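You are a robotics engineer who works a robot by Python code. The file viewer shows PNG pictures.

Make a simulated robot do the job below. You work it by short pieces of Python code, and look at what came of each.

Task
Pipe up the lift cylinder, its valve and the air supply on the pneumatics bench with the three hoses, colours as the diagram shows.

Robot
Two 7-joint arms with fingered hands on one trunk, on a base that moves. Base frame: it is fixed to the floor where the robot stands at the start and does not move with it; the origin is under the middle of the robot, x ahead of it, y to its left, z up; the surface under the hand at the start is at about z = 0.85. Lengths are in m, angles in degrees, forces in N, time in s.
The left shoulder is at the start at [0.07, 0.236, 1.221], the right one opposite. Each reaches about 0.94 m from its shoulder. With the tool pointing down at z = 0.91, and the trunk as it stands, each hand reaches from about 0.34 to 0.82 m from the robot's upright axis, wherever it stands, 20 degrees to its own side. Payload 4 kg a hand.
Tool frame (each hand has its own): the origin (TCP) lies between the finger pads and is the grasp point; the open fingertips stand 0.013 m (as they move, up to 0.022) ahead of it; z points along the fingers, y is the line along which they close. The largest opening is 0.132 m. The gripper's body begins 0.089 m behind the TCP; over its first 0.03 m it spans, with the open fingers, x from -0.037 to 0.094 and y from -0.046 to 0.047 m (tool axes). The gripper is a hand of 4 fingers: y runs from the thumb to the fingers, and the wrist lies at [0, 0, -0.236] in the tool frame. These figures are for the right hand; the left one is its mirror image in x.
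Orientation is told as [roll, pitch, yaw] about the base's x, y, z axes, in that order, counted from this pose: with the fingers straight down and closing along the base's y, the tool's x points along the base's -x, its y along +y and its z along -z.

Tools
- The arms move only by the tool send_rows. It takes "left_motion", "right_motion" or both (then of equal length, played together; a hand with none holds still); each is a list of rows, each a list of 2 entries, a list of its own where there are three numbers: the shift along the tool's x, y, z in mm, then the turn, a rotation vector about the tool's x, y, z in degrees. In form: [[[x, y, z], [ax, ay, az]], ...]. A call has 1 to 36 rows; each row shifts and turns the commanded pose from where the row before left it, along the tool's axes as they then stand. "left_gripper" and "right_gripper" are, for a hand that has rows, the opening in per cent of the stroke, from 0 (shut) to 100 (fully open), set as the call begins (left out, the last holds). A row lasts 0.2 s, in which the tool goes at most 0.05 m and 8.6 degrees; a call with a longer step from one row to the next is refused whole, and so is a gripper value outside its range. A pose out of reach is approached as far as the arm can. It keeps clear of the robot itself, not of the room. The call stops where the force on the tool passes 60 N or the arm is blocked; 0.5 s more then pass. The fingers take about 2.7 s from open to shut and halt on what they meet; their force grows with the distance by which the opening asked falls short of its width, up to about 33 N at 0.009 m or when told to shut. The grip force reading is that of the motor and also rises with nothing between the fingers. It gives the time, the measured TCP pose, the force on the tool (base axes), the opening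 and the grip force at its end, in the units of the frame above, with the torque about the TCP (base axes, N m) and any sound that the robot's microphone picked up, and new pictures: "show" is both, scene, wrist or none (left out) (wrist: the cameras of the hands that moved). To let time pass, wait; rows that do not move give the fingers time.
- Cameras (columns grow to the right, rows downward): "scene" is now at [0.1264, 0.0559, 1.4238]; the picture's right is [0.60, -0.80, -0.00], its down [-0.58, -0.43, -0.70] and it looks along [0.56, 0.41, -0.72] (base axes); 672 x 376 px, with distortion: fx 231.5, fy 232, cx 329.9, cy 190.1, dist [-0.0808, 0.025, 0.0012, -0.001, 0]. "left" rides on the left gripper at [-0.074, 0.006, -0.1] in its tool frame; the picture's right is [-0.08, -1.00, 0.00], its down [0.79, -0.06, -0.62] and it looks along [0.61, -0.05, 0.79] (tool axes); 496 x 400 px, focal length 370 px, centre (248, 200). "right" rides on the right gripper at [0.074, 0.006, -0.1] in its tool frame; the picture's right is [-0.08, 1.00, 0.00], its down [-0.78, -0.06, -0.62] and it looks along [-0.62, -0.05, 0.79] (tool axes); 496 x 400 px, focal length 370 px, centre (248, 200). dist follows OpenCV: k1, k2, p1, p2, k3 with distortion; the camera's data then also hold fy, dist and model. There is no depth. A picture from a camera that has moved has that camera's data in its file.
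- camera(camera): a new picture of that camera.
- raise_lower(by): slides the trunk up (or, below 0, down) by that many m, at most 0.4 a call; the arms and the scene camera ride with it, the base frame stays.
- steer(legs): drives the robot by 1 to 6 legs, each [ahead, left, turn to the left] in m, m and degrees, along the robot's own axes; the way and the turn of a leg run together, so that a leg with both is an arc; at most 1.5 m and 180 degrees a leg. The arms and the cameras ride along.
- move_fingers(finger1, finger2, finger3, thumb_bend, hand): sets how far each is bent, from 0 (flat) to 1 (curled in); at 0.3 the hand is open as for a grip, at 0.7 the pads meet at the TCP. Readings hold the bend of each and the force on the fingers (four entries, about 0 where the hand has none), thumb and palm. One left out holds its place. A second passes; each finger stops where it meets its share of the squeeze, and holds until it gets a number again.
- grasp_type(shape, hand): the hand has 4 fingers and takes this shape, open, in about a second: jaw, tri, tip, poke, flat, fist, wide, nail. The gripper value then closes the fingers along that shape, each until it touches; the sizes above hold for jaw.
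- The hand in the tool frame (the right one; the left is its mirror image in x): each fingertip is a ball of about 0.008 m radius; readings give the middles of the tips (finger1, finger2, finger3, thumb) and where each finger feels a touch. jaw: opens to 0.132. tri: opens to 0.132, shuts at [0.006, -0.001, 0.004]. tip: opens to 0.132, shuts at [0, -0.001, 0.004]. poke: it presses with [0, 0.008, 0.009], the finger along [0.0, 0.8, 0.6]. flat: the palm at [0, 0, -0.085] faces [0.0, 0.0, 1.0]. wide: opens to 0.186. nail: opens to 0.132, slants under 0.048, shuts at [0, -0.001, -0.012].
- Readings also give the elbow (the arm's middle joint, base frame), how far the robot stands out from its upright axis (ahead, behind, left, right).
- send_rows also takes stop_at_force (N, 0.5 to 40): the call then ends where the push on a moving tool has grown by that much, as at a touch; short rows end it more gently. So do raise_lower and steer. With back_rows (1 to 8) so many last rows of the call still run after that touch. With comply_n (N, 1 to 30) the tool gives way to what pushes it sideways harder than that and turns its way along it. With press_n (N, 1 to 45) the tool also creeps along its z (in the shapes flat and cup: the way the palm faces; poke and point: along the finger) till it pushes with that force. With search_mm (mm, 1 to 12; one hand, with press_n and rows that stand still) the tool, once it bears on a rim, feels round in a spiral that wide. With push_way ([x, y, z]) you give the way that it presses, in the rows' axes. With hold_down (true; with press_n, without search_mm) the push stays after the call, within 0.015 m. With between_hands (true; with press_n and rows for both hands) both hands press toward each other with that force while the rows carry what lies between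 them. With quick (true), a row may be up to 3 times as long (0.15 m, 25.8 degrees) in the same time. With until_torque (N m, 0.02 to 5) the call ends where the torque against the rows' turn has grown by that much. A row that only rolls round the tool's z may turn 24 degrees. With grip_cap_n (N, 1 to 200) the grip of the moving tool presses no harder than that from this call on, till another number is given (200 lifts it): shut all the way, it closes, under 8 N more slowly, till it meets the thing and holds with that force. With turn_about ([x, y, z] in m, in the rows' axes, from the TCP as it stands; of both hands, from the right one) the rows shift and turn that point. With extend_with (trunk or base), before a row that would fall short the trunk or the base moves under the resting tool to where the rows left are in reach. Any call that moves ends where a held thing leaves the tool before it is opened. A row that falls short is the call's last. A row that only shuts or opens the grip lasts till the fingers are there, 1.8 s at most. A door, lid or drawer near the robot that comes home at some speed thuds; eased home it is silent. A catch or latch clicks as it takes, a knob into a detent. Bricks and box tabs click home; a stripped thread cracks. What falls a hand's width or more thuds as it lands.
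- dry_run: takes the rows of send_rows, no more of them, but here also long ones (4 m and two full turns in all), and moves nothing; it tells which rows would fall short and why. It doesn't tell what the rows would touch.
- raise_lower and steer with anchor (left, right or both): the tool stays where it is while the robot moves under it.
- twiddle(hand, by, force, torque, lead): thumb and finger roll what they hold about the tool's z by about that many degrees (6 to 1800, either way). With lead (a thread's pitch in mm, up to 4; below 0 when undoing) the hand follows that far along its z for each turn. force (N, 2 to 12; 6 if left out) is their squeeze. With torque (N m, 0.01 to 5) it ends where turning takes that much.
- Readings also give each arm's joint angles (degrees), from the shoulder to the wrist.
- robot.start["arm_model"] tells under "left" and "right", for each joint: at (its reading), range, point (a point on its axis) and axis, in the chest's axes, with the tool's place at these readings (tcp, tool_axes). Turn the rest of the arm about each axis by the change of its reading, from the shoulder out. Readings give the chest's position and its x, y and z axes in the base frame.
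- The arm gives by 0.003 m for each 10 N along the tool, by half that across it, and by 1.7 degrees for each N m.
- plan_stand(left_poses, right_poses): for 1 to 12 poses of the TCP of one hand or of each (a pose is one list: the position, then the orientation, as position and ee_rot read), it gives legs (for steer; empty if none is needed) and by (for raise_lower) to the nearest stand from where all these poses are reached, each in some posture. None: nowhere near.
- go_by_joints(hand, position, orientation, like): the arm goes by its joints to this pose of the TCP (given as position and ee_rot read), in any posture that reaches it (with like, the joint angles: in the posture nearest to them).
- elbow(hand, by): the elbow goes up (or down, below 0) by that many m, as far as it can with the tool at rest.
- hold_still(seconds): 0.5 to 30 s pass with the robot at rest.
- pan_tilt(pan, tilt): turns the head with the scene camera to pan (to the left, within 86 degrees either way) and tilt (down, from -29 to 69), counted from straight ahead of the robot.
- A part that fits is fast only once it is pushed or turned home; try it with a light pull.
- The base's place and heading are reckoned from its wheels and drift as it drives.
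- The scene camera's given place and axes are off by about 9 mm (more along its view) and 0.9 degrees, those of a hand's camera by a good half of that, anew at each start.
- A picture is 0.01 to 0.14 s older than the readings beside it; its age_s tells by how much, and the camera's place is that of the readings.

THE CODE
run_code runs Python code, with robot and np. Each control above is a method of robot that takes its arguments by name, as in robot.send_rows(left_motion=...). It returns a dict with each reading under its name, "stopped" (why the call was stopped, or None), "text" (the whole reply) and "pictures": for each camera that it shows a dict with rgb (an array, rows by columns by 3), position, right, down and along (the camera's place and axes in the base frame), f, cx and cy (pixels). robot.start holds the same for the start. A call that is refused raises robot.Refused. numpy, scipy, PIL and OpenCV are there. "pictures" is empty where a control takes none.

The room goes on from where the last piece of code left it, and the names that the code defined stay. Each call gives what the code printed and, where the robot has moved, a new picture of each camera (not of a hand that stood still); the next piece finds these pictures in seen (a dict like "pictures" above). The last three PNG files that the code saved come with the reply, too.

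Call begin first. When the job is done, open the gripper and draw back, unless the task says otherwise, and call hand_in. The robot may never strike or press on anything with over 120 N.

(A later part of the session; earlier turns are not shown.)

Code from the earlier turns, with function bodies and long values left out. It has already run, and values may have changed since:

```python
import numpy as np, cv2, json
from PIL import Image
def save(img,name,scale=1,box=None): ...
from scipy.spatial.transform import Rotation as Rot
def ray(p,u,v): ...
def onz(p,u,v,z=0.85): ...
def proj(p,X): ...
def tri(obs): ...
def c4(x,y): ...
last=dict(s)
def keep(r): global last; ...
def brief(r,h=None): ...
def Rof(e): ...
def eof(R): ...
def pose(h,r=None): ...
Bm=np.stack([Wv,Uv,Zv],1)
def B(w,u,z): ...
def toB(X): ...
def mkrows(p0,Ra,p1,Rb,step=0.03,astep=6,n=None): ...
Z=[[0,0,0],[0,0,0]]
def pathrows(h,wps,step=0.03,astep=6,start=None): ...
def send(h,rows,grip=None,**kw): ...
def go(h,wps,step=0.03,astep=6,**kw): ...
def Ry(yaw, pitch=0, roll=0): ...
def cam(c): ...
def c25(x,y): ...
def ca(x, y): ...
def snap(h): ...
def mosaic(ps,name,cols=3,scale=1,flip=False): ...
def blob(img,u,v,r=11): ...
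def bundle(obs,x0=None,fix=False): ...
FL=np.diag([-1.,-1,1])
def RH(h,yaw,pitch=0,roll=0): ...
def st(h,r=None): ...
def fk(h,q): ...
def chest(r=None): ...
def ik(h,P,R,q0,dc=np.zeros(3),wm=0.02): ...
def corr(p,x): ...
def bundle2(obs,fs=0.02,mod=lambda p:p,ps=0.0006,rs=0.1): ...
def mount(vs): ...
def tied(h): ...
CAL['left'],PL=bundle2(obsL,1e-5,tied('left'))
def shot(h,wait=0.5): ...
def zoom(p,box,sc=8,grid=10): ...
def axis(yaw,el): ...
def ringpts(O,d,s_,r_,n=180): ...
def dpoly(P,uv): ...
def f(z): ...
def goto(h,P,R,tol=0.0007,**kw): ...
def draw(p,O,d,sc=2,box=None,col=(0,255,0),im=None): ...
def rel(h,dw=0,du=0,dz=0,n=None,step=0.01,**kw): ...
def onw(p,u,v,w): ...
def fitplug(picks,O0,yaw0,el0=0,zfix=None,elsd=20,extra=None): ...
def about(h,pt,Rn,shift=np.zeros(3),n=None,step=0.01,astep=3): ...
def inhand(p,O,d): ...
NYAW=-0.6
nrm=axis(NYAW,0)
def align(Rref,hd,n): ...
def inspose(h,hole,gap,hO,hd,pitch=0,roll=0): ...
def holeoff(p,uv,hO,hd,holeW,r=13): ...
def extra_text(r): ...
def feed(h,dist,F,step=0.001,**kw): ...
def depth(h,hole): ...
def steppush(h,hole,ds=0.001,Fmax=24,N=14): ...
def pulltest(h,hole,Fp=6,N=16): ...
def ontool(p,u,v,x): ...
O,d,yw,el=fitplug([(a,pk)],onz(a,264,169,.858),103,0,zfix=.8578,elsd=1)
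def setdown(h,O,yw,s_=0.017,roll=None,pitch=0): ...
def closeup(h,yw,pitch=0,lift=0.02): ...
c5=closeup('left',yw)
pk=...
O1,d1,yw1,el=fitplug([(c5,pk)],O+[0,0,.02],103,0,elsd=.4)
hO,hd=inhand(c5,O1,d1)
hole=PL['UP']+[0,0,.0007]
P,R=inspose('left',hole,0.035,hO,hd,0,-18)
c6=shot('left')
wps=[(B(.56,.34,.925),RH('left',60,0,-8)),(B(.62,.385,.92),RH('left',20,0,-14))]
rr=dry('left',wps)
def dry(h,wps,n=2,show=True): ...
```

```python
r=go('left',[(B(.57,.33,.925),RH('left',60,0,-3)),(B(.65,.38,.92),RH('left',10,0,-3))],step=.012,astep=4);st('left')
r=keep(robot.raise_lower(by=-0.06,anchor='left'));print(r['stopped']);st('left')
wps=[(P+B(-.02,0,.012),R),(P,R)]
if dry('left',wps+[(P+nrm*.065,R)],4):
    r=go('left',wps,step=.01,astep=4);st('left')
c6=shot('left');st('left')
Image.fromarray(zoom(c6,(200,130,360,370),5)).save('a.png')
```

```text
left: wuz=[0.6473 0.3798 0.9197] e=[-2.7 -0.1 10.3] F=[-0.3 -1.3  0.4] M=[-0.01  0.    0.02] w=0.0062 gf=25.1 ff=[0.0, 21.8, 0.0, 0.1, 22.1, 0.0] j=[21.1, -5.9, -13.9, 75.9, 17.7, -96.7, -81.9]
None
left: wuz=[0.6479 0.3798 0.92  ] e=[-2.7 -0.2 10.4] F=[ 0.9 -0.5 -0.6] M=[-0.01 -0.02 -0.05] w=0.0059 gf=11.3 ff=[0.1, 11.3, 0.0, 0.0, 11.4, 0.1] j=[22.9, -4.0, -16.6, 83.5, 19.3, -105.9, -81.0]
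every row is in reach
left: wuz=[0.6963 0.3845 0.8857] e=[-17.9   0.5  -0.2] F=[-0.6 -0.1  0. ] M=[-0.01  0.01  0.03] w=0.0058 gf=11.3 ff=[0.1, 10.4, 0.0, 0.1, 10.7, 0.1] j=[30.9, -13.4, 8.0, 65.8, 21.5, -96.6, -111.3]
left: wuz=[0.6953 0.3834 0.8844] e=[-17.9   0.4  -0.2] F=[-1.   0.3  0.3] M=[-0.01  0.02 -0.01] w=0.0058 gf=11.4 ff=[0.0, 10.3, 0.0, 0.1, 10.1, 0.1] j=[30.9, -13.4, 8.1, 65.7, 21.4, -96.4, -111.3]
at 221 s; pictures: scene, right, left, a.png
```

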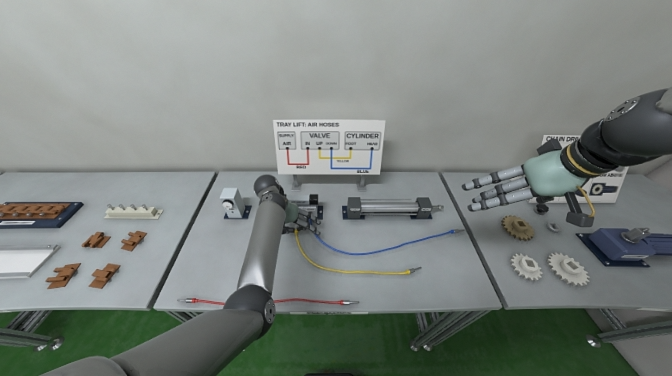

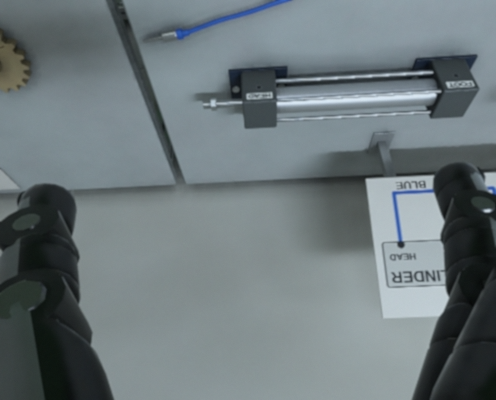

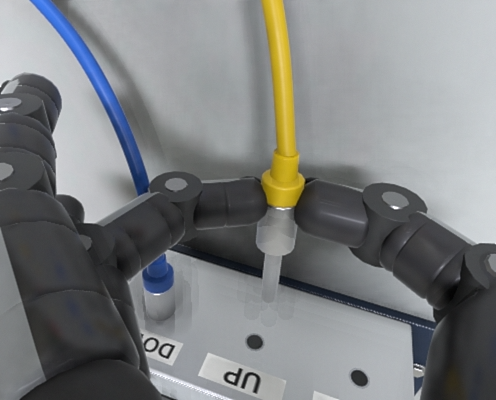

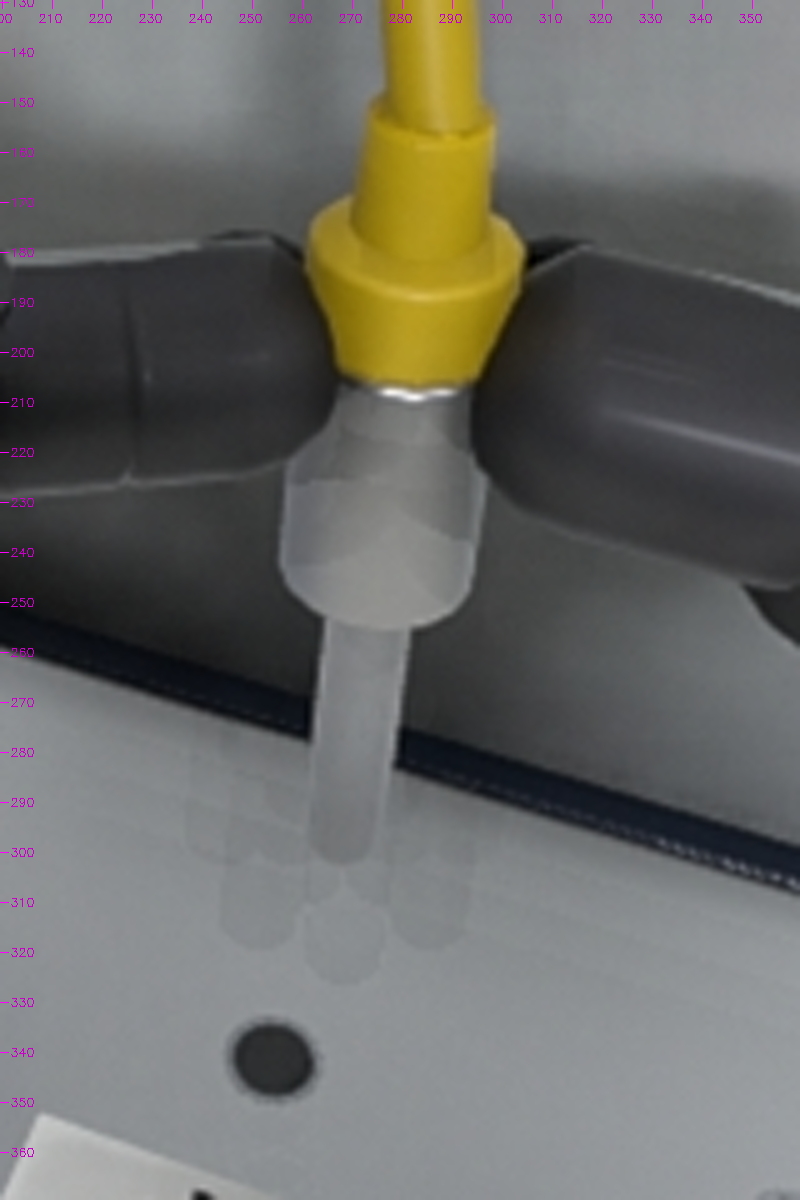

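```python
print(last['left_fingertips'],last.get('left_touch'))
pk=dict(tp=[(261.3,295),(275.7,296.5),(268.5,302.3)],bf=[(255.5,239),(294,243),(275,255.3),(260,249.5),(287,253)],cf=[(283,207),(269,204.5),(294,206.5)],cr=[(260.7,179),(304.7,181),(283,189),(265,172),(301,175.5),(270,186),(297,187)])
O1,d1,yw1,el=fitplug([(c6,pk)],c6['tp']+c6['tR']@hO,0,0,elsd=10)
hO,hd=inhand(c6,O1,d1);print(hO,hd)
H,g,lat=holeoff(c6,(254,341.5),hO,hd,hole)
H2,_,_=holeoff(c6,(359,378),hO,hd,PL['IN']);print('spacing',np.linalg.norm(H2-H))
Image.fromarray(draw(c6,O1,d1,5,(200,150,360,350))).save('a.png')
```

```text
[[-0.0233, 0.0776, 0.004], [0.0, 0.01, -0.0107], [0.0231, 0.0793, 0.0032], [0.0007, -0.0148, -0.0124]] [None, [-0.0008, 0.0054, -0.0104], None, [0.0004, -0.0091, -0.0114]]
plug [0.7133 0.3893 0.8939] yaw 2.7 el 3.4 rms 0.71 sd [0.5 0.1 0.5 0.2 0.4]
[ 0.0179 -0.0028 -0.011 ] [ 0.9965 -0.027  -0.0791]
blob [254.2 341.6  15.9] hole [0.7777 0.3875 0.8939] gap 36.0 lat u,z [-2.7463 -1.6891] dir [2.6651 3.4375]
blob [358.9 377.7  16.7] hole [0.7782 0.4359 0.8939] gap 36.0 lat u,z [45.6435 -1.6659] dir [2.6651 3.4375]
spacing 0.04839245289029928
at 221 s; pictures: a.png
```

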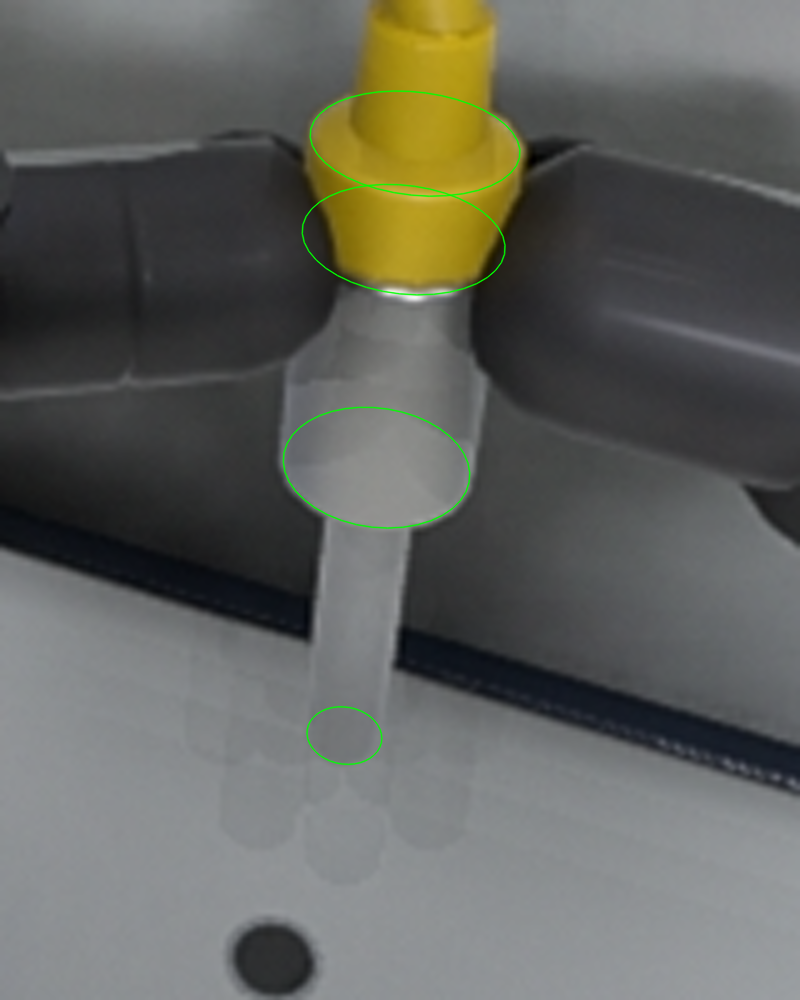

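```python
p,R=pose('left');Rn=align(R,hd,nrm)
r=send('left',about('left',hO+hd*.0285,Rn,lat+nrm*(g-0.012),step=.005,astep=1.5));c7=shot('left');st('left')
H,g,lat=holeoff(c7,proj(c7,H),hO,hd,hole,11)
Image.fromarray(np.hstack([zoom(c7,(200,150,360,350),5),draw(c7,c7['tp']+c7['tR']@hO,c7['tR']@hd,5,(200,150,360,350))])).save('a.png')
```

```text
left: wuz=[0.7183 0.3828 0.8869] e=[-18.    4.2  -3.8] F=[ 0.2  0.7 -0.2] M=[0.03 0.   0.01] w=0.006 gf=11.5 ff=[0.1, 10.6, 0.1, 0.0, 10.5, 0.1] j=[39.9, -12.1, 10.8, 51.5, 18.4, -95.4, -111.2]
blob [267.2 316.9  17. ] hole [0.7777 0.3874 0.8946] gap 12.0 lat u,z [ 0.4058 -0.4042] dir [-0.9275 -0.3606]
at 223 s; pictures: scene, left, a.png
```

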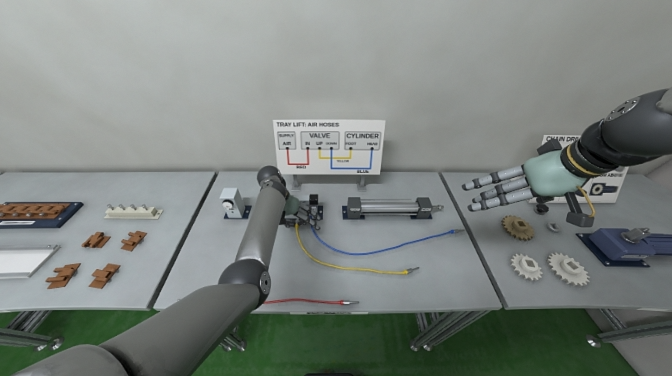

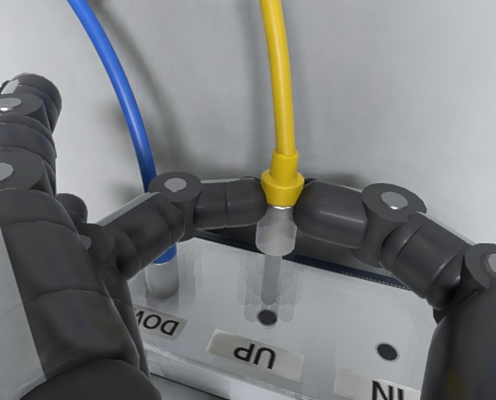

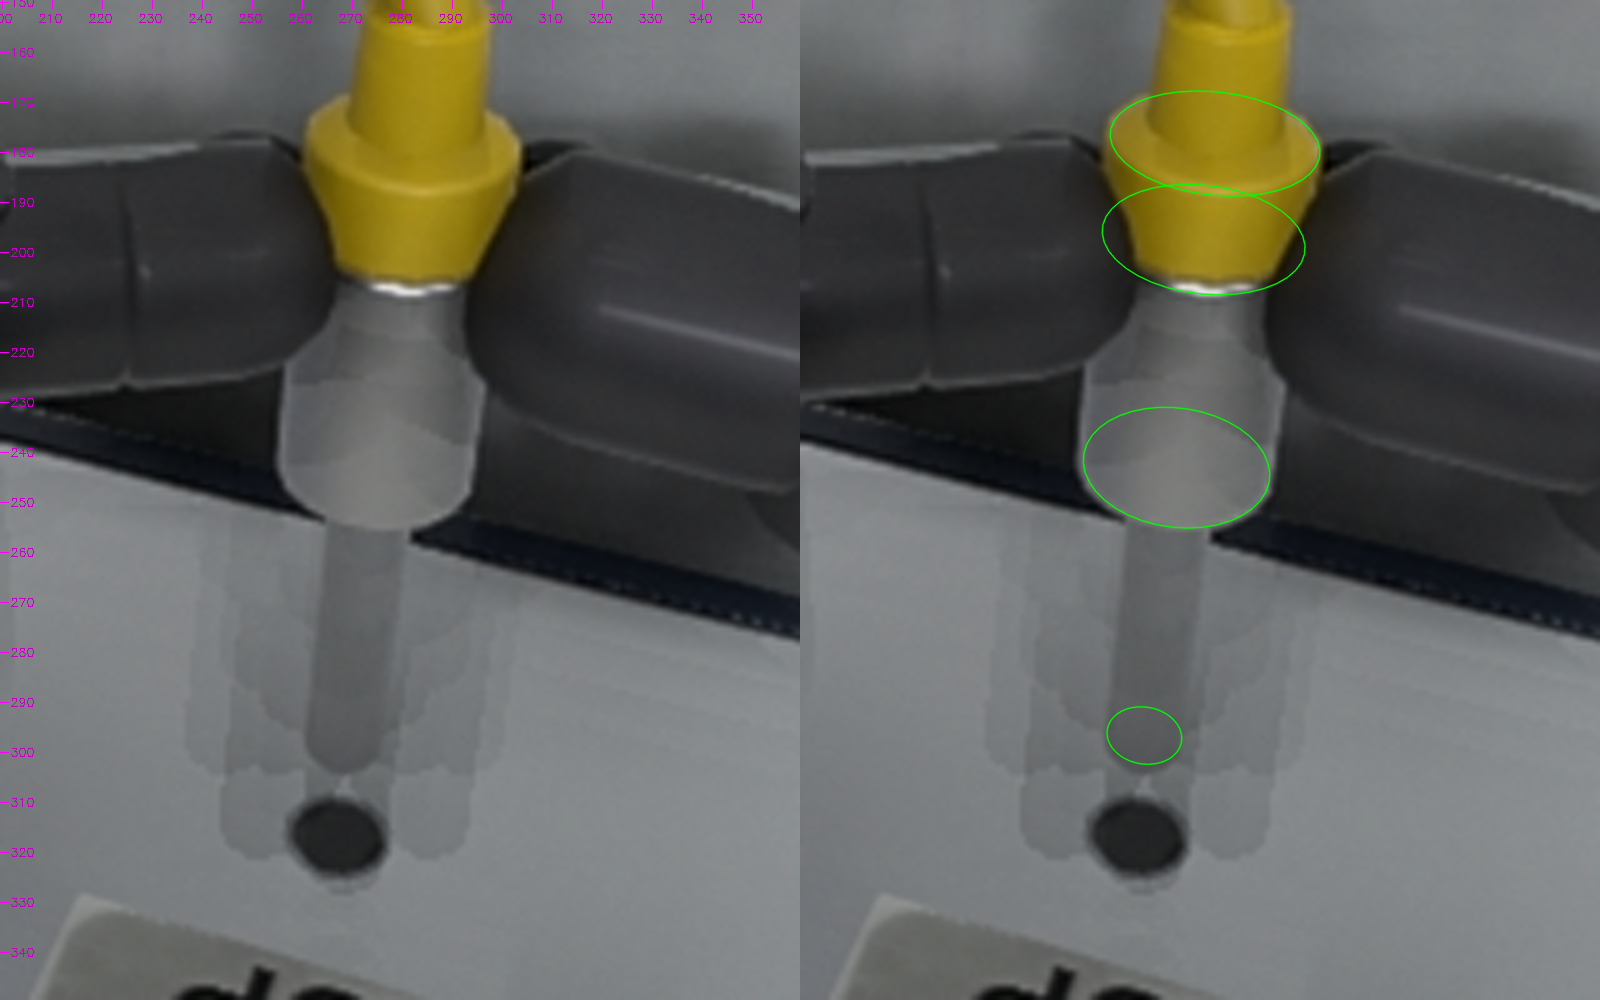

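```python
p,R=pose('left')
corrv=lat+R@np.array([0,0,0.0012])
r=send('left',mkrows(p,R,p+nrm*.006+corrv,R,n=2)+mkrows(p,R,p+nrm*.019,R,.0015),stop_at_force=4);st('left');depth('left',H);extra_text(r)
c8=shot('left',0);print(last.get('left_touch'))
Image.fromarray(draw(c8,c8['tp']+c8['tR']@hO,c8['tR']@hd,5,(200,150,360,350))).save('a.png')
```

```text
STOP stopped in row 13 (left hand): the force on the tool changed by as much as was asked; the commanded pose now lies on the row's line, as far along as the tool got
left: wuz=[0.7383 0.3832 0.8842] e=[-18.1   4.2  -3.7] F=[-3.   0.6  1.7] M=[ 0.01 -0.04  0.07] w=0.0057 gf=21.0 ff=[0.1, 18.2, 0.0, 0.0, 17.9, 0.0] j=[45.9, -11.7, 13.2, 41.2, 21.4, -90.7, -114.4]
tip past face 8.0 mm lat [ 0.2607 -2.3089]
[None, [-0.001, 0.0052, -0.0099], None, [0.0002, -0.0075, -0.0115]]
at 227 s; pictures: scene, left, a.png
```

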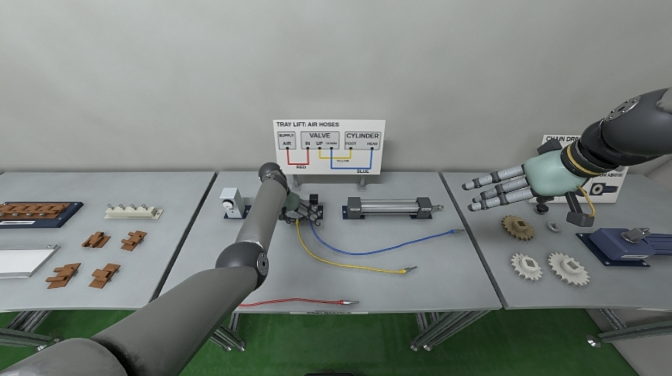

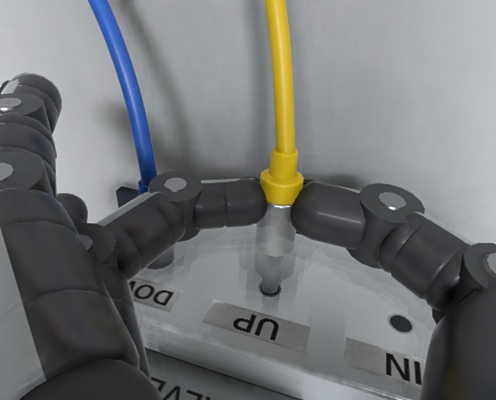

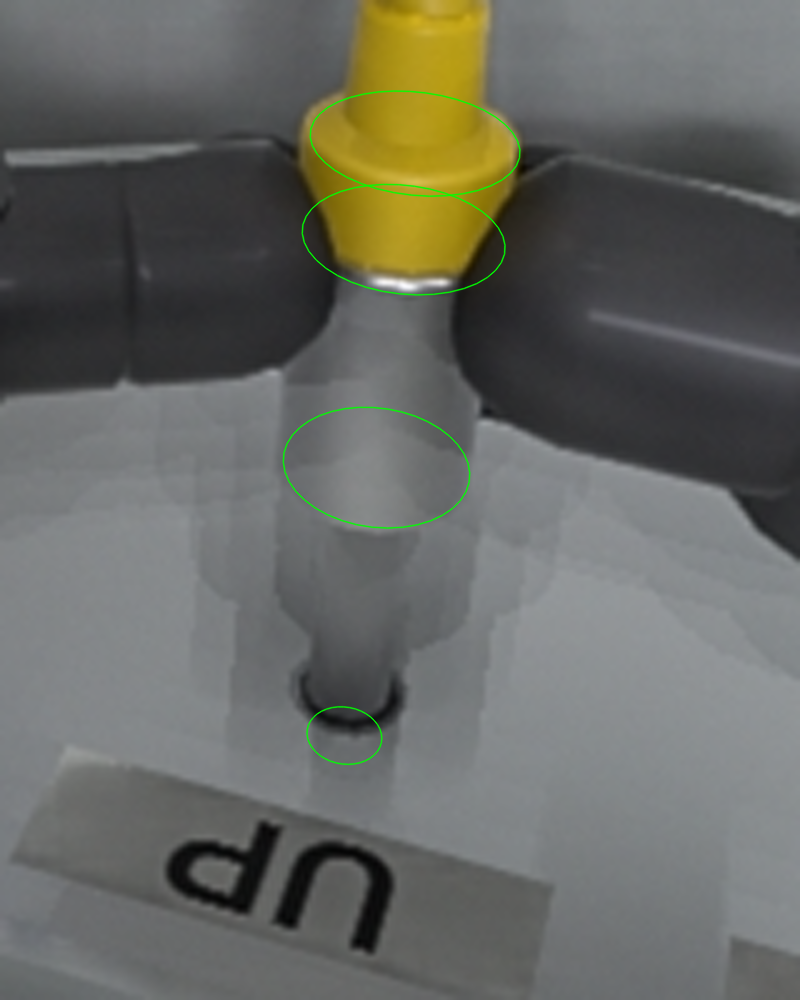

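```python
def steppush(h,hole,ds=0.001,Fmax=24,N=14,dmax=1,side=0.00012,stop_snap=False):
    for i in range(N):
        p,R=pose(h);F=np.array(last.get(h+'_mean force',last[h+'_contact_force']));Fl=F-nrm*(F@nrm)
        Fl=Fl*max(0,1-1.5/max(np.linalg.norm(Fl),1e-6))
        r=send(h,mkrows(p,R,p+nrm*ds+np.clip(Fl*side,-.0004,.0004),R,n=1)+[Z]*3);extra_text(r)
        F=np.array(r.get(h+'_mean force',r[h+'_contact_force']));p,R=pose(h);tip=p+R@(hO+hd*0.0285)
        dp=(tip-hole)@nrm;ff=r[h+'_finger forces']
        print('depth %.1f F'%(dp*1000),toB(F).round(1),'M',toB(r[h+'_moment']).round(2),ff,r[h+'_width'])
        if abs(F@nrm)>Fmax or r['stopped'] or dp>dmax or max(ff[0],ff[2],ff[5])>1.5: break
r=rel('left',dz=.0015,n=2)
steppush('left',H,0.0012,14,10,dmax=.0145)
c8=shot('left',0);print(last.get('left_touch'));st('left')
Image.fromarray(draw(c8,c8['tp']+c8['tR']@hO,c8['tR']@hd,5,(200,150,360,350))).save('a.png')
```

```text
depth 8.2 F [-2.4  0.9  0.1] M [ 0.01 -0.03  0.05] [0.0, 21.5, 0.1, 0.0, 21.4, 0.0] 0.0051
depth 8.5 F [-3.9  0.5  0.1] M [-0.04 -0.03  0.06] [0.1, 21.8, 0.0, 0.0, 21.6, 0.0] 0.0051
depth 9.6 F [-6.4  1.2  0.6] M [-0.04 -0.05  0.08] [0.0, 21.8, 0.1, 0.1, 22.3, 0.0] 0.0051
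depth 10.6 F [-7.4  1.3  0.3] M [-0.05 -0.04  0.03] [0.0, 21.7, 0.0, 0.1, 22.0, 0.0] 0.0051
depth 11.1 F [-9.5  2.7  1.4] M [ 0.01 -0.06  0.08] [0.0, 22.3, 0.1, 0.0, 23.3, 0.0] 0.0047
depth 13.7 F [-7.4  1.9  1. ] M [-0.05 -0.06  0.1 ] [0.1, 22.8, 0.0, 0.1, 23.5, 0.0] 0.0048
depth 15.4 F [-8.5  1.6  1.3] M [ 0.02 -0.1   0.07] [0.1, 23.1, 0.0, 0.0, 23.1, 0.0] 0.0048
[None, [-0.0014, 0.0056, -0.0089], None, [0.0004, -0.0077, -0.0103]]
left: wuz=[0.7457 0.3831 0.8846] e=[-18.1   4.1  -3.7] F=[-7.6  1.8  2.6] M=[ 0.02 -0.1   0.07] w=0.0048 gf=25.4 ff=[0.1, 23.1, 0.0, 0.0, 23.1, 0.0] j=[48.4, -11.3, 14.5, 37.0, 20.1, -89.0, -113.5]
at 234 s; pictures: scene, left, a.png
```

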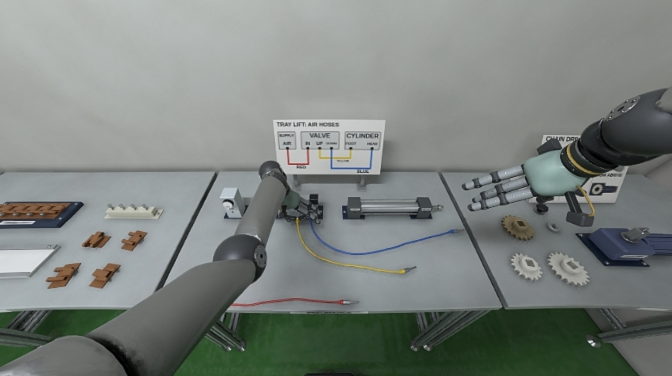

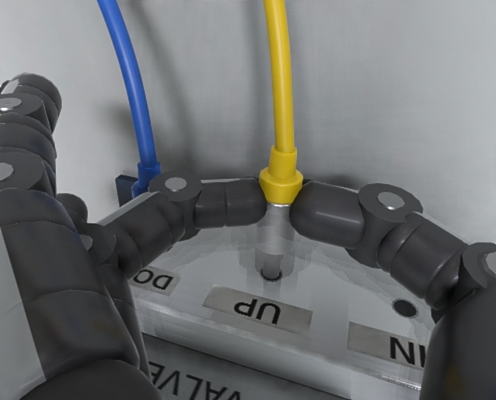

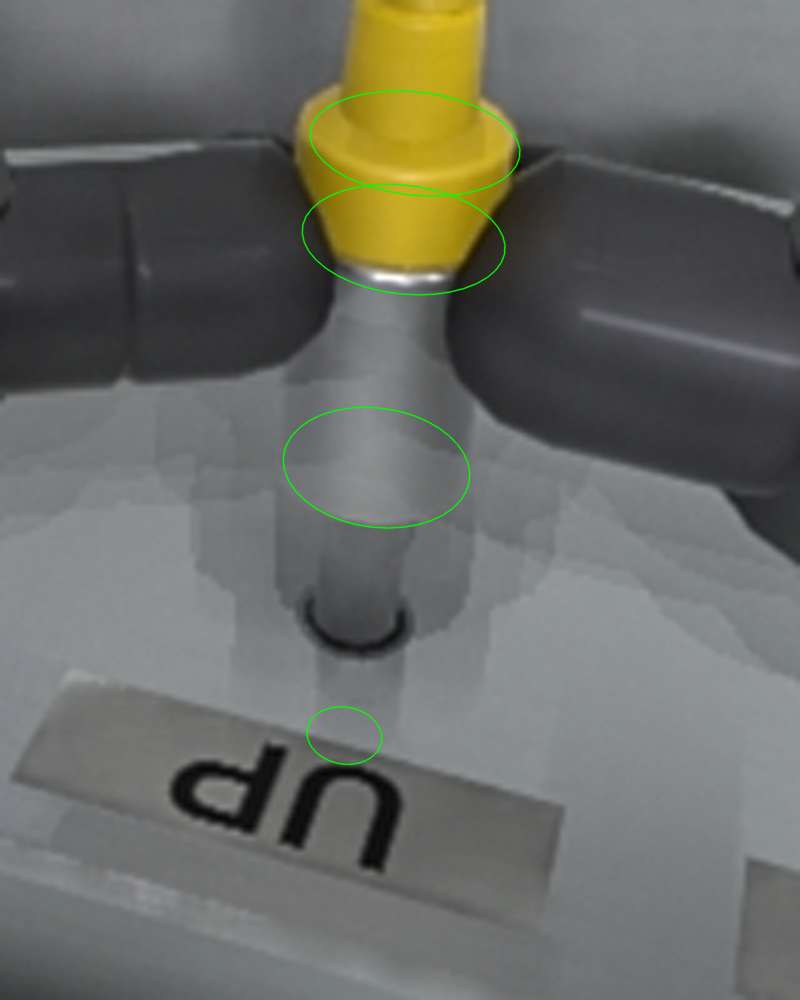

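```python
p,R=pose('left');r=send('left',mkrows(p,R,p-nrm*.002,R,n=2)+[Z]*2);st('left')
r=send('left',[Z]*7,grip=19);st('left')
Hc=PL['UP']+B(0,-0.0005,-0.0005)
BALL=np.array([0,-0.0012,-0.012])
Ob=Hc-nrm*(0.0285-0.0145)
Rt=Rot.from_rotvec(nrm*np.radians(-28)).as_matrix()@RH('left',NYAW,-20,0)
print(eof(Bm.T@Rt@FL))
p,R=pose('left');X=p+R@BALL;print('ball',toB(X))
tgt=Ob-nrm*0.036
r=send('left',about('left',BALL,R,-nrm*0.012,step=.004),stop_at_force=3);st('left')
p,R=pose('left');X=p+R@BALL
dry('left',[(tgt-Rt@BALL,Rt),(tgt-Rt@BALL+nrm*.025,Rt)],4)
r=send('left',about('left',BALL,Rt,tgt-X,step=.003,astep=2.5),stop_at_force=3);st('left')
c8=shot('left');print(last['left_fingertips'])
Image.fromarray(draw(c8,Ob,nrm,5,(200,130,360,330))).save('a.png')
```

```text
left: wuz=[0.7454 0.383  0.8866] e=[-18.1   4.   -3.7] F=[-2.7  1.6  0. ] M=[-0.01 -0.03  0.05] w=0.0048 gf=25.3 ff=[0.0, 23.0, 0.1, 0.0, 22.9, 0.0] j=[47.8, -11.4, 14.1, 38.2, 20.4, -89.5, -113.7]
left: wuz=[0.7457 0.3827 0.8868] e=[-18.    4.1  -3.8] F=[-0.4 -0.2  0.1] M=[-0.01 -0.01  0.03] w=0.0256 gf=0.1 ff=[0.1, 0.0, 0.1, 0.1, 0.0, 0.0] j=[47.9, -11.4, 14.0, 38.2, 20.3, -89.6, -113.7]
[-29.5026 -17.5769   9.0967]
ball [0.7468 0.3875 0.8978]
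left: wuz=[0.7343 0.3837 0.8871] e=[-18.    4.   -3.8] F=[-0.2 -0.1  0. ] M=[ 0.05 -0.01 -0.03] w=0.0256 gf=0.1 ff=[0.0, 0.0, 0.0, 0.1, 0.1, 0.1] j=[44.2, -11.9, 12.1, 44.6, 21.7, -92.5, -114.4]
every row is in reach
left: wuz=[0.7306 0.3821 0.8838] e=[-29.3 -17.5   9. ] F=[ 0.7  0.3 -0.1] M=[-0.   -0.05 -0.06] w=0.0256 gf=0.1 ff=[0.1, 0.0, 0.1, 0.1, 0.0, 0.1] j=[25.8, -4.4, 15.7, 67.5, -58.3, -66.1, -40.5]
[[-0.0231, 0.103, -0.012], [0.0007, 0.02, -0.0105], [0.0229, 0.1033, -0.0124], [0.0007, -0.022, -0.0124]]
at 243 s; pictures: scene, left, a.png
```

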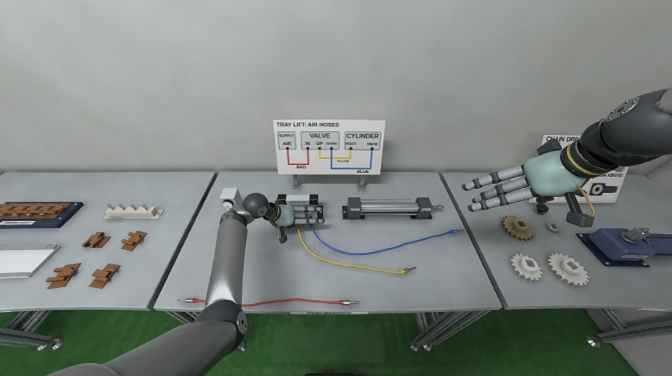

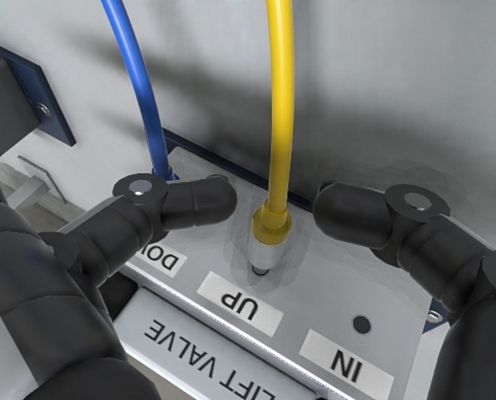

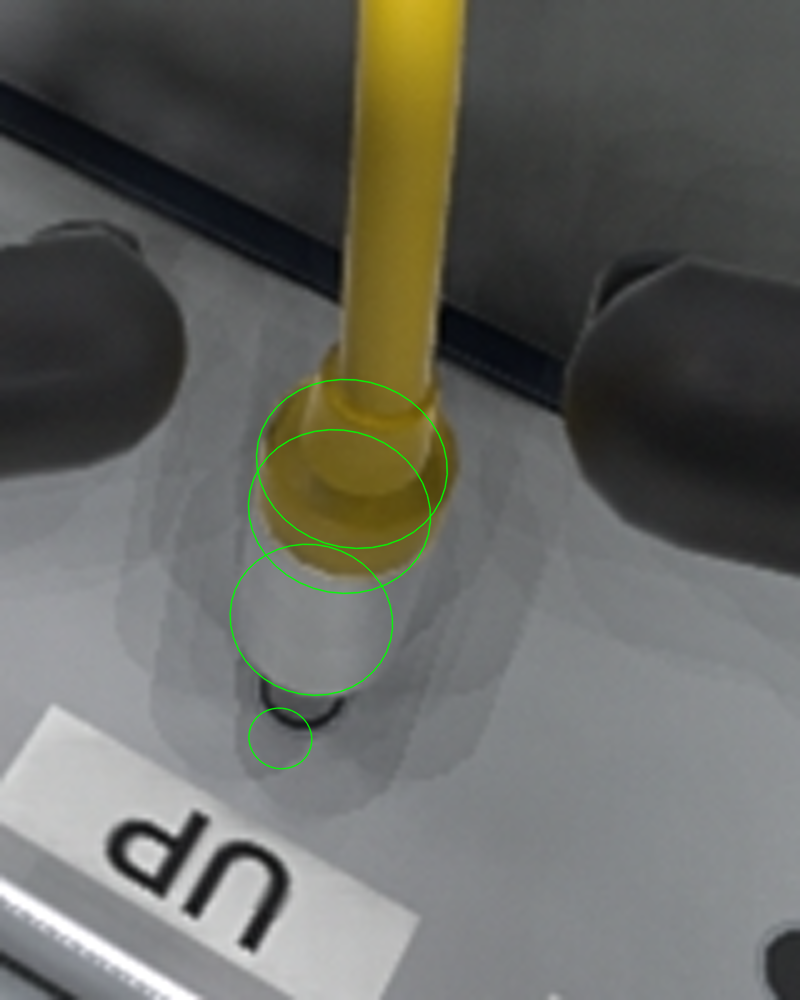

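```python
p,R=pose('left');r=send('left',mkrows(p,R,p+nrm*.0015+R@np.array([0,0,.001]),R,n=2)+[Z])
r=send('left',[Z]*9,grip=0,grip_cap_n=6);st('left');print(r['left_fingertips'],r.get('left_touch'))
r=send('left',[Z]*5,grip=0,grip_cap_n=25);st('left');print(r['left_fingertips'],r.get('left_touch'))
c8=shot('left',0)
hO,hd=inhand(c8,Ob,nrm);print(hO,hd)
Image.fromarray(draw(c8,Ob,nrm,5,(200,130,360,330))).save('a.png')
```

```text
left: wuz=[0.7328 0.3813 0.8847] e=[-29.3 -17.4   9.1] F=[-0.3  0.2  0. ] M=[-0.02 -0.01 -0.04] w=0.0044 gf=6.0 ff=[0.0, 4.1, 0.0, 0.0, 3.5, 0.1] j=[26.1, -4.2, 15.3, 66.9, -57.7, -65.7, -40.8]
[[-0.0222, 0.0869, 0.0003], [0.0002, 0.0076, -0.0103], [0.0233, 0.0787, 0.0037], [-0.0003, -0.0136, -0.0123]] [None, [0.0008, 0.0021, -0.0116], None, [0.0006, -0.0057, -0.0136]]
left: wuz=[0.733  0.3813 0.8847] e=[-29.2 -17.4   9. ] F=[ 0.3 -0.3  0.6] M=[ 0.    0.02 -0.01] w=0.0026 gf=24.8 ff=[0.1, 13.3, 0.1, 0.1, 12.3, 0.1] j=[26.1, -4.2, 15.2, 66.8, -57.7, -65.7, -40.9]
[[-0.023, 0.0891, -0.0011], [-0.0002, 0.0075, -0.0115], [0.0225, 0.0776, 0.0033], [-0.0006, -0.012, -0.0125]] [None, [0.0012, 0.0031, -0.0133], None, [0.0009, -0.004, -0.0136]]
[ 0.0329 -0.0013 -0.0009] [0.9409 0.0017 0.3387]
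at 248 s; pictures: scene, left, a.png
```

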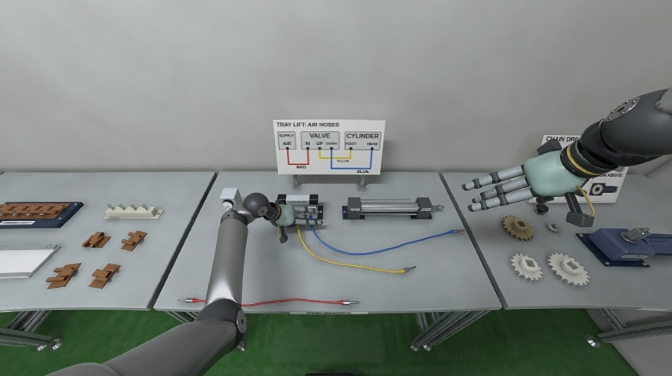

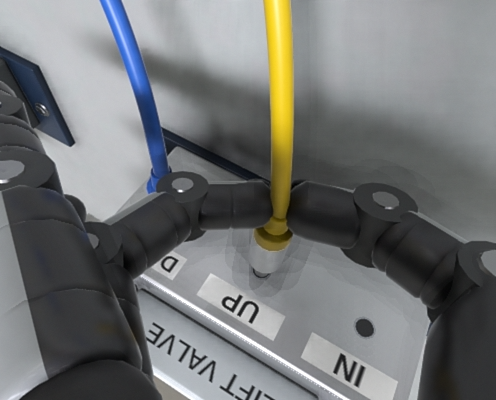

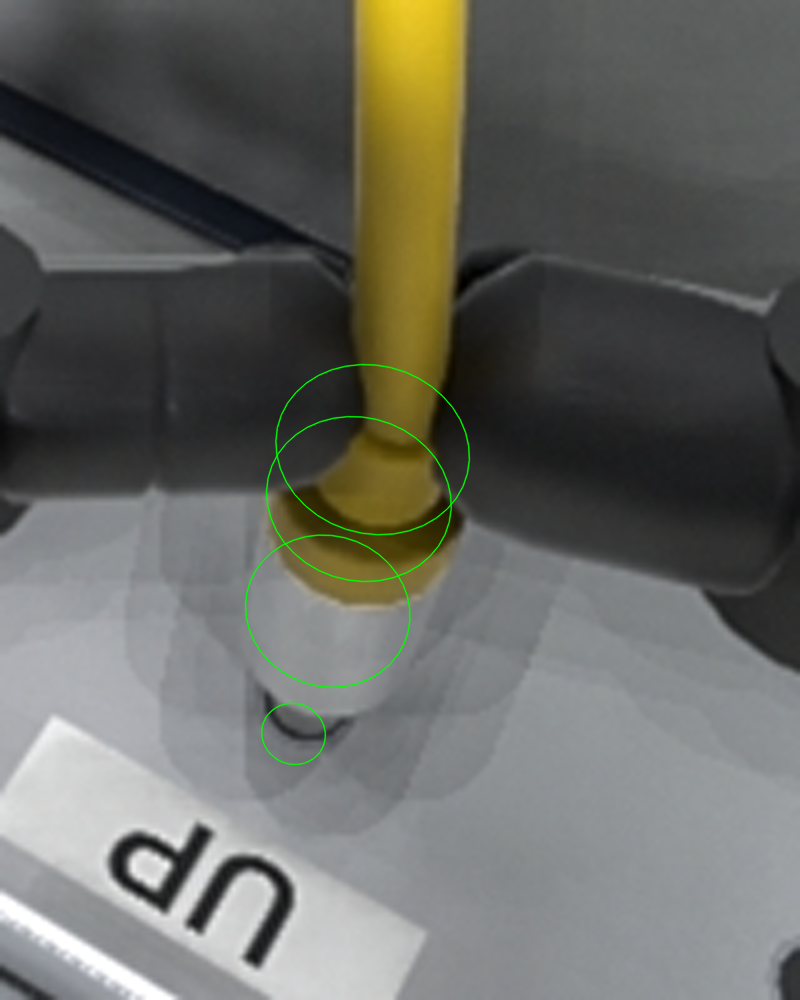

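```python
r=send('left',[Z]*3,grip=0,grip_cap_n=33);st('left')
steppush('left',Hc,0.0013,24,26,dmax=.035)
c8=shot('left',0);print(last.get('left_touch'));st('left')
Image.fromarray(zoom(c8,(180,130,380,330),5)).save('a.png')
```

```text
left: wuz=[0.7322 0.3803 0.8827] e=[-29.3 -17.4   9. ] F=[ 0.5 -0.4 -0.4] M=[-0.02  0.01 -0.01] w=0.0028 gf=33.0 ff=[0.0, 16.6, 0.0, 0.0, 15.4, 0.0] j=[26.1, -4.2, 15.2, 66.8, -57.7, -65.7, -40.9]
depth 13.8 F [-2.3 -0.7 -0.1] M [ 0.02 -0.01  0.03] [0.1, 17.0, 0.1, 0.0, 15.7, 0.0] 0.0028
depth 14.7 F [-3.5 -0.4  0.1] M [ 0.01 -0.05  0.  ] [0.0, 17.0, 0.1, 0.0, 15.9, 0.0] 0.0028
depth 15.6 F [-3.9 -0.4  0.4] M [ 0.01 -0.04 -0.04] [0.0, 17.2, 0.1, 0.0, 15.9, 0.0] 0.0028
depth 16.2 F [-5.4 -0.4 -0.2] M [-0.   -0.1   0.02] [0.1, 17.2, 0.0, 0.0, 16.2, 0.1] 0.0028
depth 17.3 F [-7.1 -0.3  0. ] M [ 0.02 -0.11  0.04] [0.1, 17.5, 0.0, 0.1, 16.2, 0.0] 0.003
depth 17.9 F [-9.6 -0.6 -0. ] M [-0.01 -0.1   0.07] [0.0, 17.8, 0.0, 0.0, 16.5, 0.0] 0.0028
depth 17.8 F [-10.4  -0.4   0.4] M [-0.01 -0.1   0.02] [0.0, 18.1, 0.0, 0.0, 16.4, 0.0] 0.003
depth 18.8 F [-13.6  -1.2   0. ] M [-0.03 -0.17  0.09] [0.1, 18.8, 0.1, 0.1, 16.9, 0.0] 0.0033
depth 20.2 F [-15.   -1.4  -0.3] M [-0.05 -0.19  0.1 ] [0.0, 19.0, 0.0, 0.1, 16.6, 0.0] 0.0035
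depth 21.7 F [-12.7  -1.1  -0. ] M [ 0.04 -0.13  0.09] [0.0, 17.7, 0.0, 0.0, 16.2, 0.0] 0.0037
depth 22.1 F [-12.7  -1.4   0.3] M [ 0.02 -0.14  0.09] [0.0, 18.2, 0.1, 0.1, 16.0, 0.0] 0.0036
depth 24.1 F [-13.   -1.2   0. ] M [ 0.02 -0.21  0.06] [0.0, 18.0, 0.1, 0.0, 16.1, 0.0] 0.0036
depth 24.2 F [-12.6  -0.8   0.4] M [-0.02 -0.12  0.05] [0.1, 18.1, 0.0, 0.0, 16.3, 0.0] 0.0036
depth 26.9 F [-13.   -1.2   0.3] M [ 0.   -0.12  0.11] [0.1, 18.2, 0.1, 0.0, 16.4, 0.1] 0.0036
depth 26.9 F [-12.8  -1.7   0.2] M [ 0.04 -0.17  0.09] [0.1, 18.5, 0.0, 0.0, 16.3, 0.0] 0.0036
  >> heard: snap
depth 28.1 F [-12.7  -1.2  -0.5] M [-0.01 -0.15  0.09] [0.0, 18.0, 0.1, 0.0, 16.5, 0.0] 0.0036
depth 31.1 F [-13.6  -1.3  -0.2] M [ 0.05 -0.2   0.06] [0.0, 18.6, 0.4, 0.0, 16.3, 0.1] 0.0036
depth 31.7 F [-15.6  -2.    0. ] M [ 0.01 -0.23  0.06] [0.0, 18.7, 0.7, 0.0, 16.5, 0.0] 0.0036
depth 30.7 F [-17.4  -2.    0. ] M [ 0.02 -0.24  0.09] [0.1, 19.0, 0.9, 0.0, 16.6, 0.0] 0.0037
depth 31.0 F [-19.9  -1.9   0.2] M [-0.   -0.33  0.05] [0.0, 19.4, 1.0, 0.0, 17.5, 0.0] 0.0039
depth 30.6 F [-22.6  -1.4  -0.2] M [ 0.01 -0.33  0.11] [0.1, 19.5, 1.1, 0.0, 17.5, 0.0] 0.004
depth 31.0 F [-24.4  -1.5   0.3] M [-0.03 -0.39  0.08] [0.0, 19.8, 1.3, 0.0, 17.7, 0.1] 0.0042
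[None, [0.001, 0.0033, -0.0152], [0.0296, 0.076, 0.0035], [0.0008, -0.0048, -0.0157]]
left: wuz=[0.7494 0.3794 0.8798] e=[-29.6 -17.4   8.7] F=[-24.1  -2.3   0.8] M=[-0.03 -0.39  0.08] w=0.0042 gf=33.7 ff=[0.0, 19.8, 1.3, 0.0, 17.7, 0.1] j=[29.8, -2.5, 13.1, 60.0, -53.9, -62.8, -43.5]
at 269 s; pictures: scene, left, a.png
```

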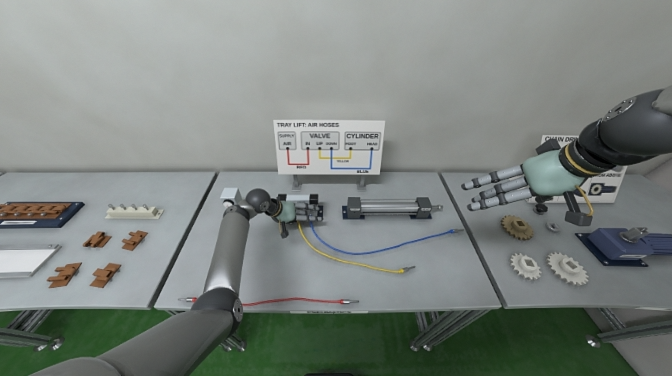

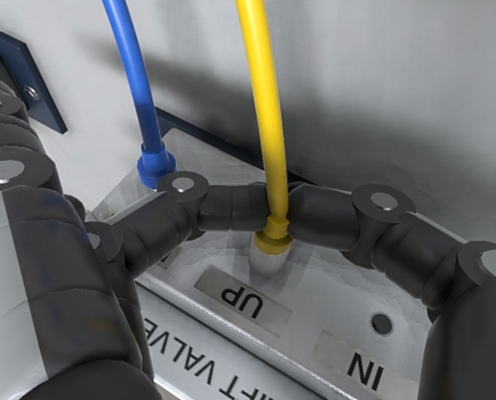

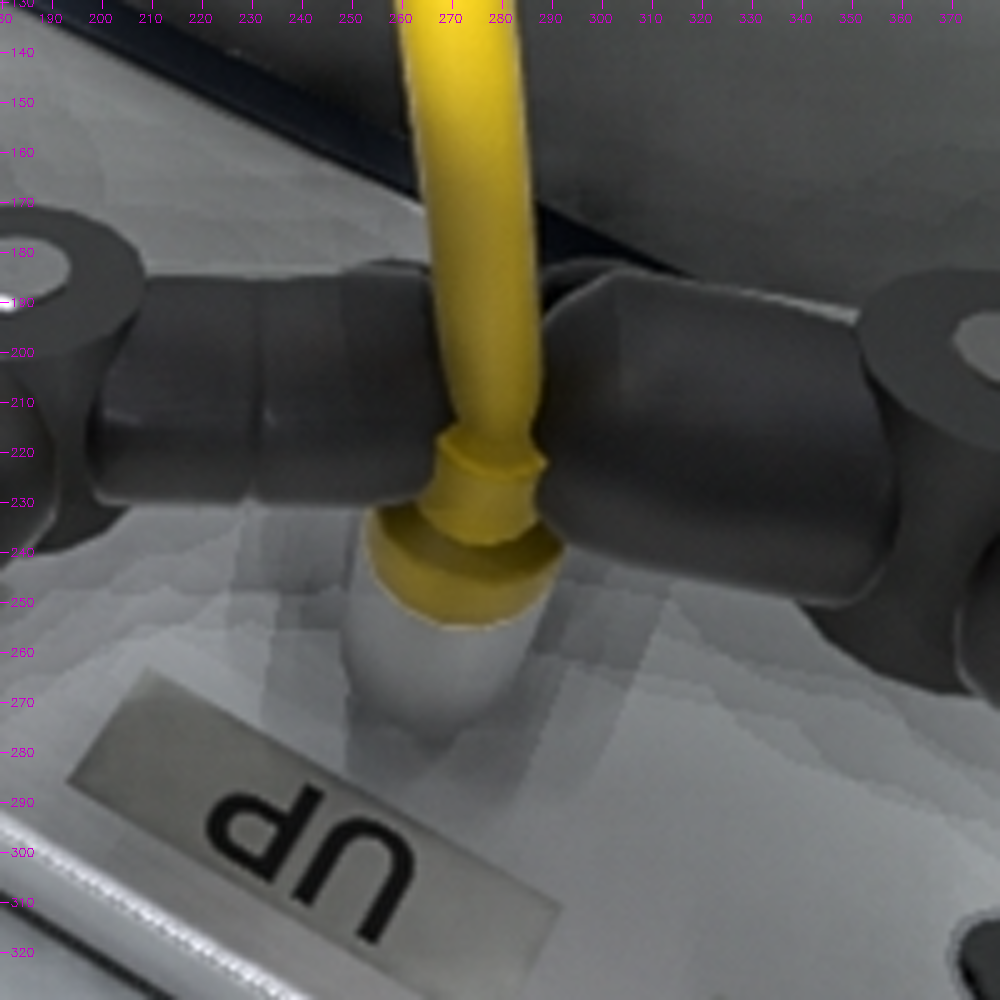

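```python
def pulltest(h,hole,Fp=5,N=12):
    for i in range(N):
        F=np.array(last.get(h+'_mean force',last[h+'_contact_force']));ds=0.002 if F@nrm<-6 else 0.001
        p,R=pose(h);r=send(h,mkrows(p,R,p-nrm*ds,R,n=1)+[Z]*2);extra_text(r)
        F=np.array(r.get(h+'_mean force',r[h+'_contact_force']));p,R=pose(h);tip=p+R@(hO+hd*0.0285)
        print('depth %.1f F'%((tip-hole)@nrm*1000),toB(F).round(1))
        if F@nrm>Fp or r['stopped'] or (tip-hole)@nrm<0.025: break
    p,R=pose(h);r=send(h,mkrows(p,R,p+nrm*.0015,R,n=1)+[Z]*2)
pulltest('left',Hc)
r=send('left',[Z]*8,grip=19);st('left')
p,R=pose('left');r=send('left',mkrows(p,R,p-nrm*.006+R@np.array([0,0,-.022]),R,.005),stop_at_force=3);st('left')
r=rel('left',dw=-.02,dz=.04);st('left')
r=go('left',[(B(.71,.41,.96),RH('left',-15,-25))]);c1=shot('left');st('left')
r=go('left',[(B(.69,.37,1.0),RH('left',0,-12))]);c2=shot('left');st('left')
mosaic([c1,c2],'a.png',2,1.7,flip=True)
```

```text
depth 30.9 F [-23.3  -1.7   0.2]
depth 30.5 F [-19.   -0.8  -0.3]
depth 30.1 F [-14.4  -2.1  -0.3]
depth 30.0 F [-10.6  -2.1  -0. ]
depth 29.5 F [-6.7 -2.4 -0. ]
depth 29.6 F [-1.8 -2.6 -0.4]
depth 28.7 F [ 0.9 -1.2 -0.8]
depth 28.4 F [ 3.7 -1.1 -0.5]
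depth 28.4 F [ 4.6 -0.6 -1. ]
depth 28.6 F [ 6.1 -2.2 -0.6]
left: wuz=[0.7476 0.3799 0.8838] e=[-29.7 -17.4   9. ] F=[-0.2 -0.1 -0.1] M=[ 0.02  0.01 -0.02] w=0.0258 gf=0.0 ff=[0.1, 0.1, 0.1, 0.0, 0.1, 0.0] j=[28.7, -3.1, 13.9, 62.5, -55.6, -63.8, -41.8]
left: wuz=[0.7327 0.3898 0.902 ] e=[-29.7 -17.4   9. ] F=[ 0.5 -0.5 -0.9] M=[-0.03 -0.    0.01] w=0.0258 gf=0.1 ff=[0.0, 0.0, 0.0, 0.0, 0.0, 0.1] j=[27.4, -4.7, 18.6, 68.4, -63.9, -68.6, -37.0]
left: wuz=[0.7118 0.3908 0.9445] e=[-29.6 -17.5   9.1] F=[0.4 0.1 0.1] M=[0.   0.01 0.03] w=0.0258 gf=0.1 ff=[0.1, 0.0, 0.0, 0.0, 0.0, 0.0] j=[29.4, -10.6, 28.9, 75.0, -82.5, -79.0, -25.5]
left: wuz=[0.7099 0.4114 0.9578] e=[  0.  -24.8 -14.9] F=[0.  0.6 0.1] M=[-0.    0.04  0.02] w=0.0258 gf=0.0 ff=[0.1, 0.1, 0.0, 0.0, 0.1, 0.0] j=[24.1, -0.3, 1.0, 87.7, -67.3, -83.6, -37.1]
left: wuz=[0.6906 0.3685 1.    ] e=[ -0.2 -12.    0.1] F=[-0.5 -0.4 -0.2] M=[-0.02  0.    0.01] w=0.0258 gf=0.1 ff=[0.0, 0.0, 0.0, 0.0, 0.1, 0.0] j=[26.0, -6.9, -10.2, 90.6, -14.9, -105.9, -63.7]
at 288 s; pictures: scene, left, a.png
```

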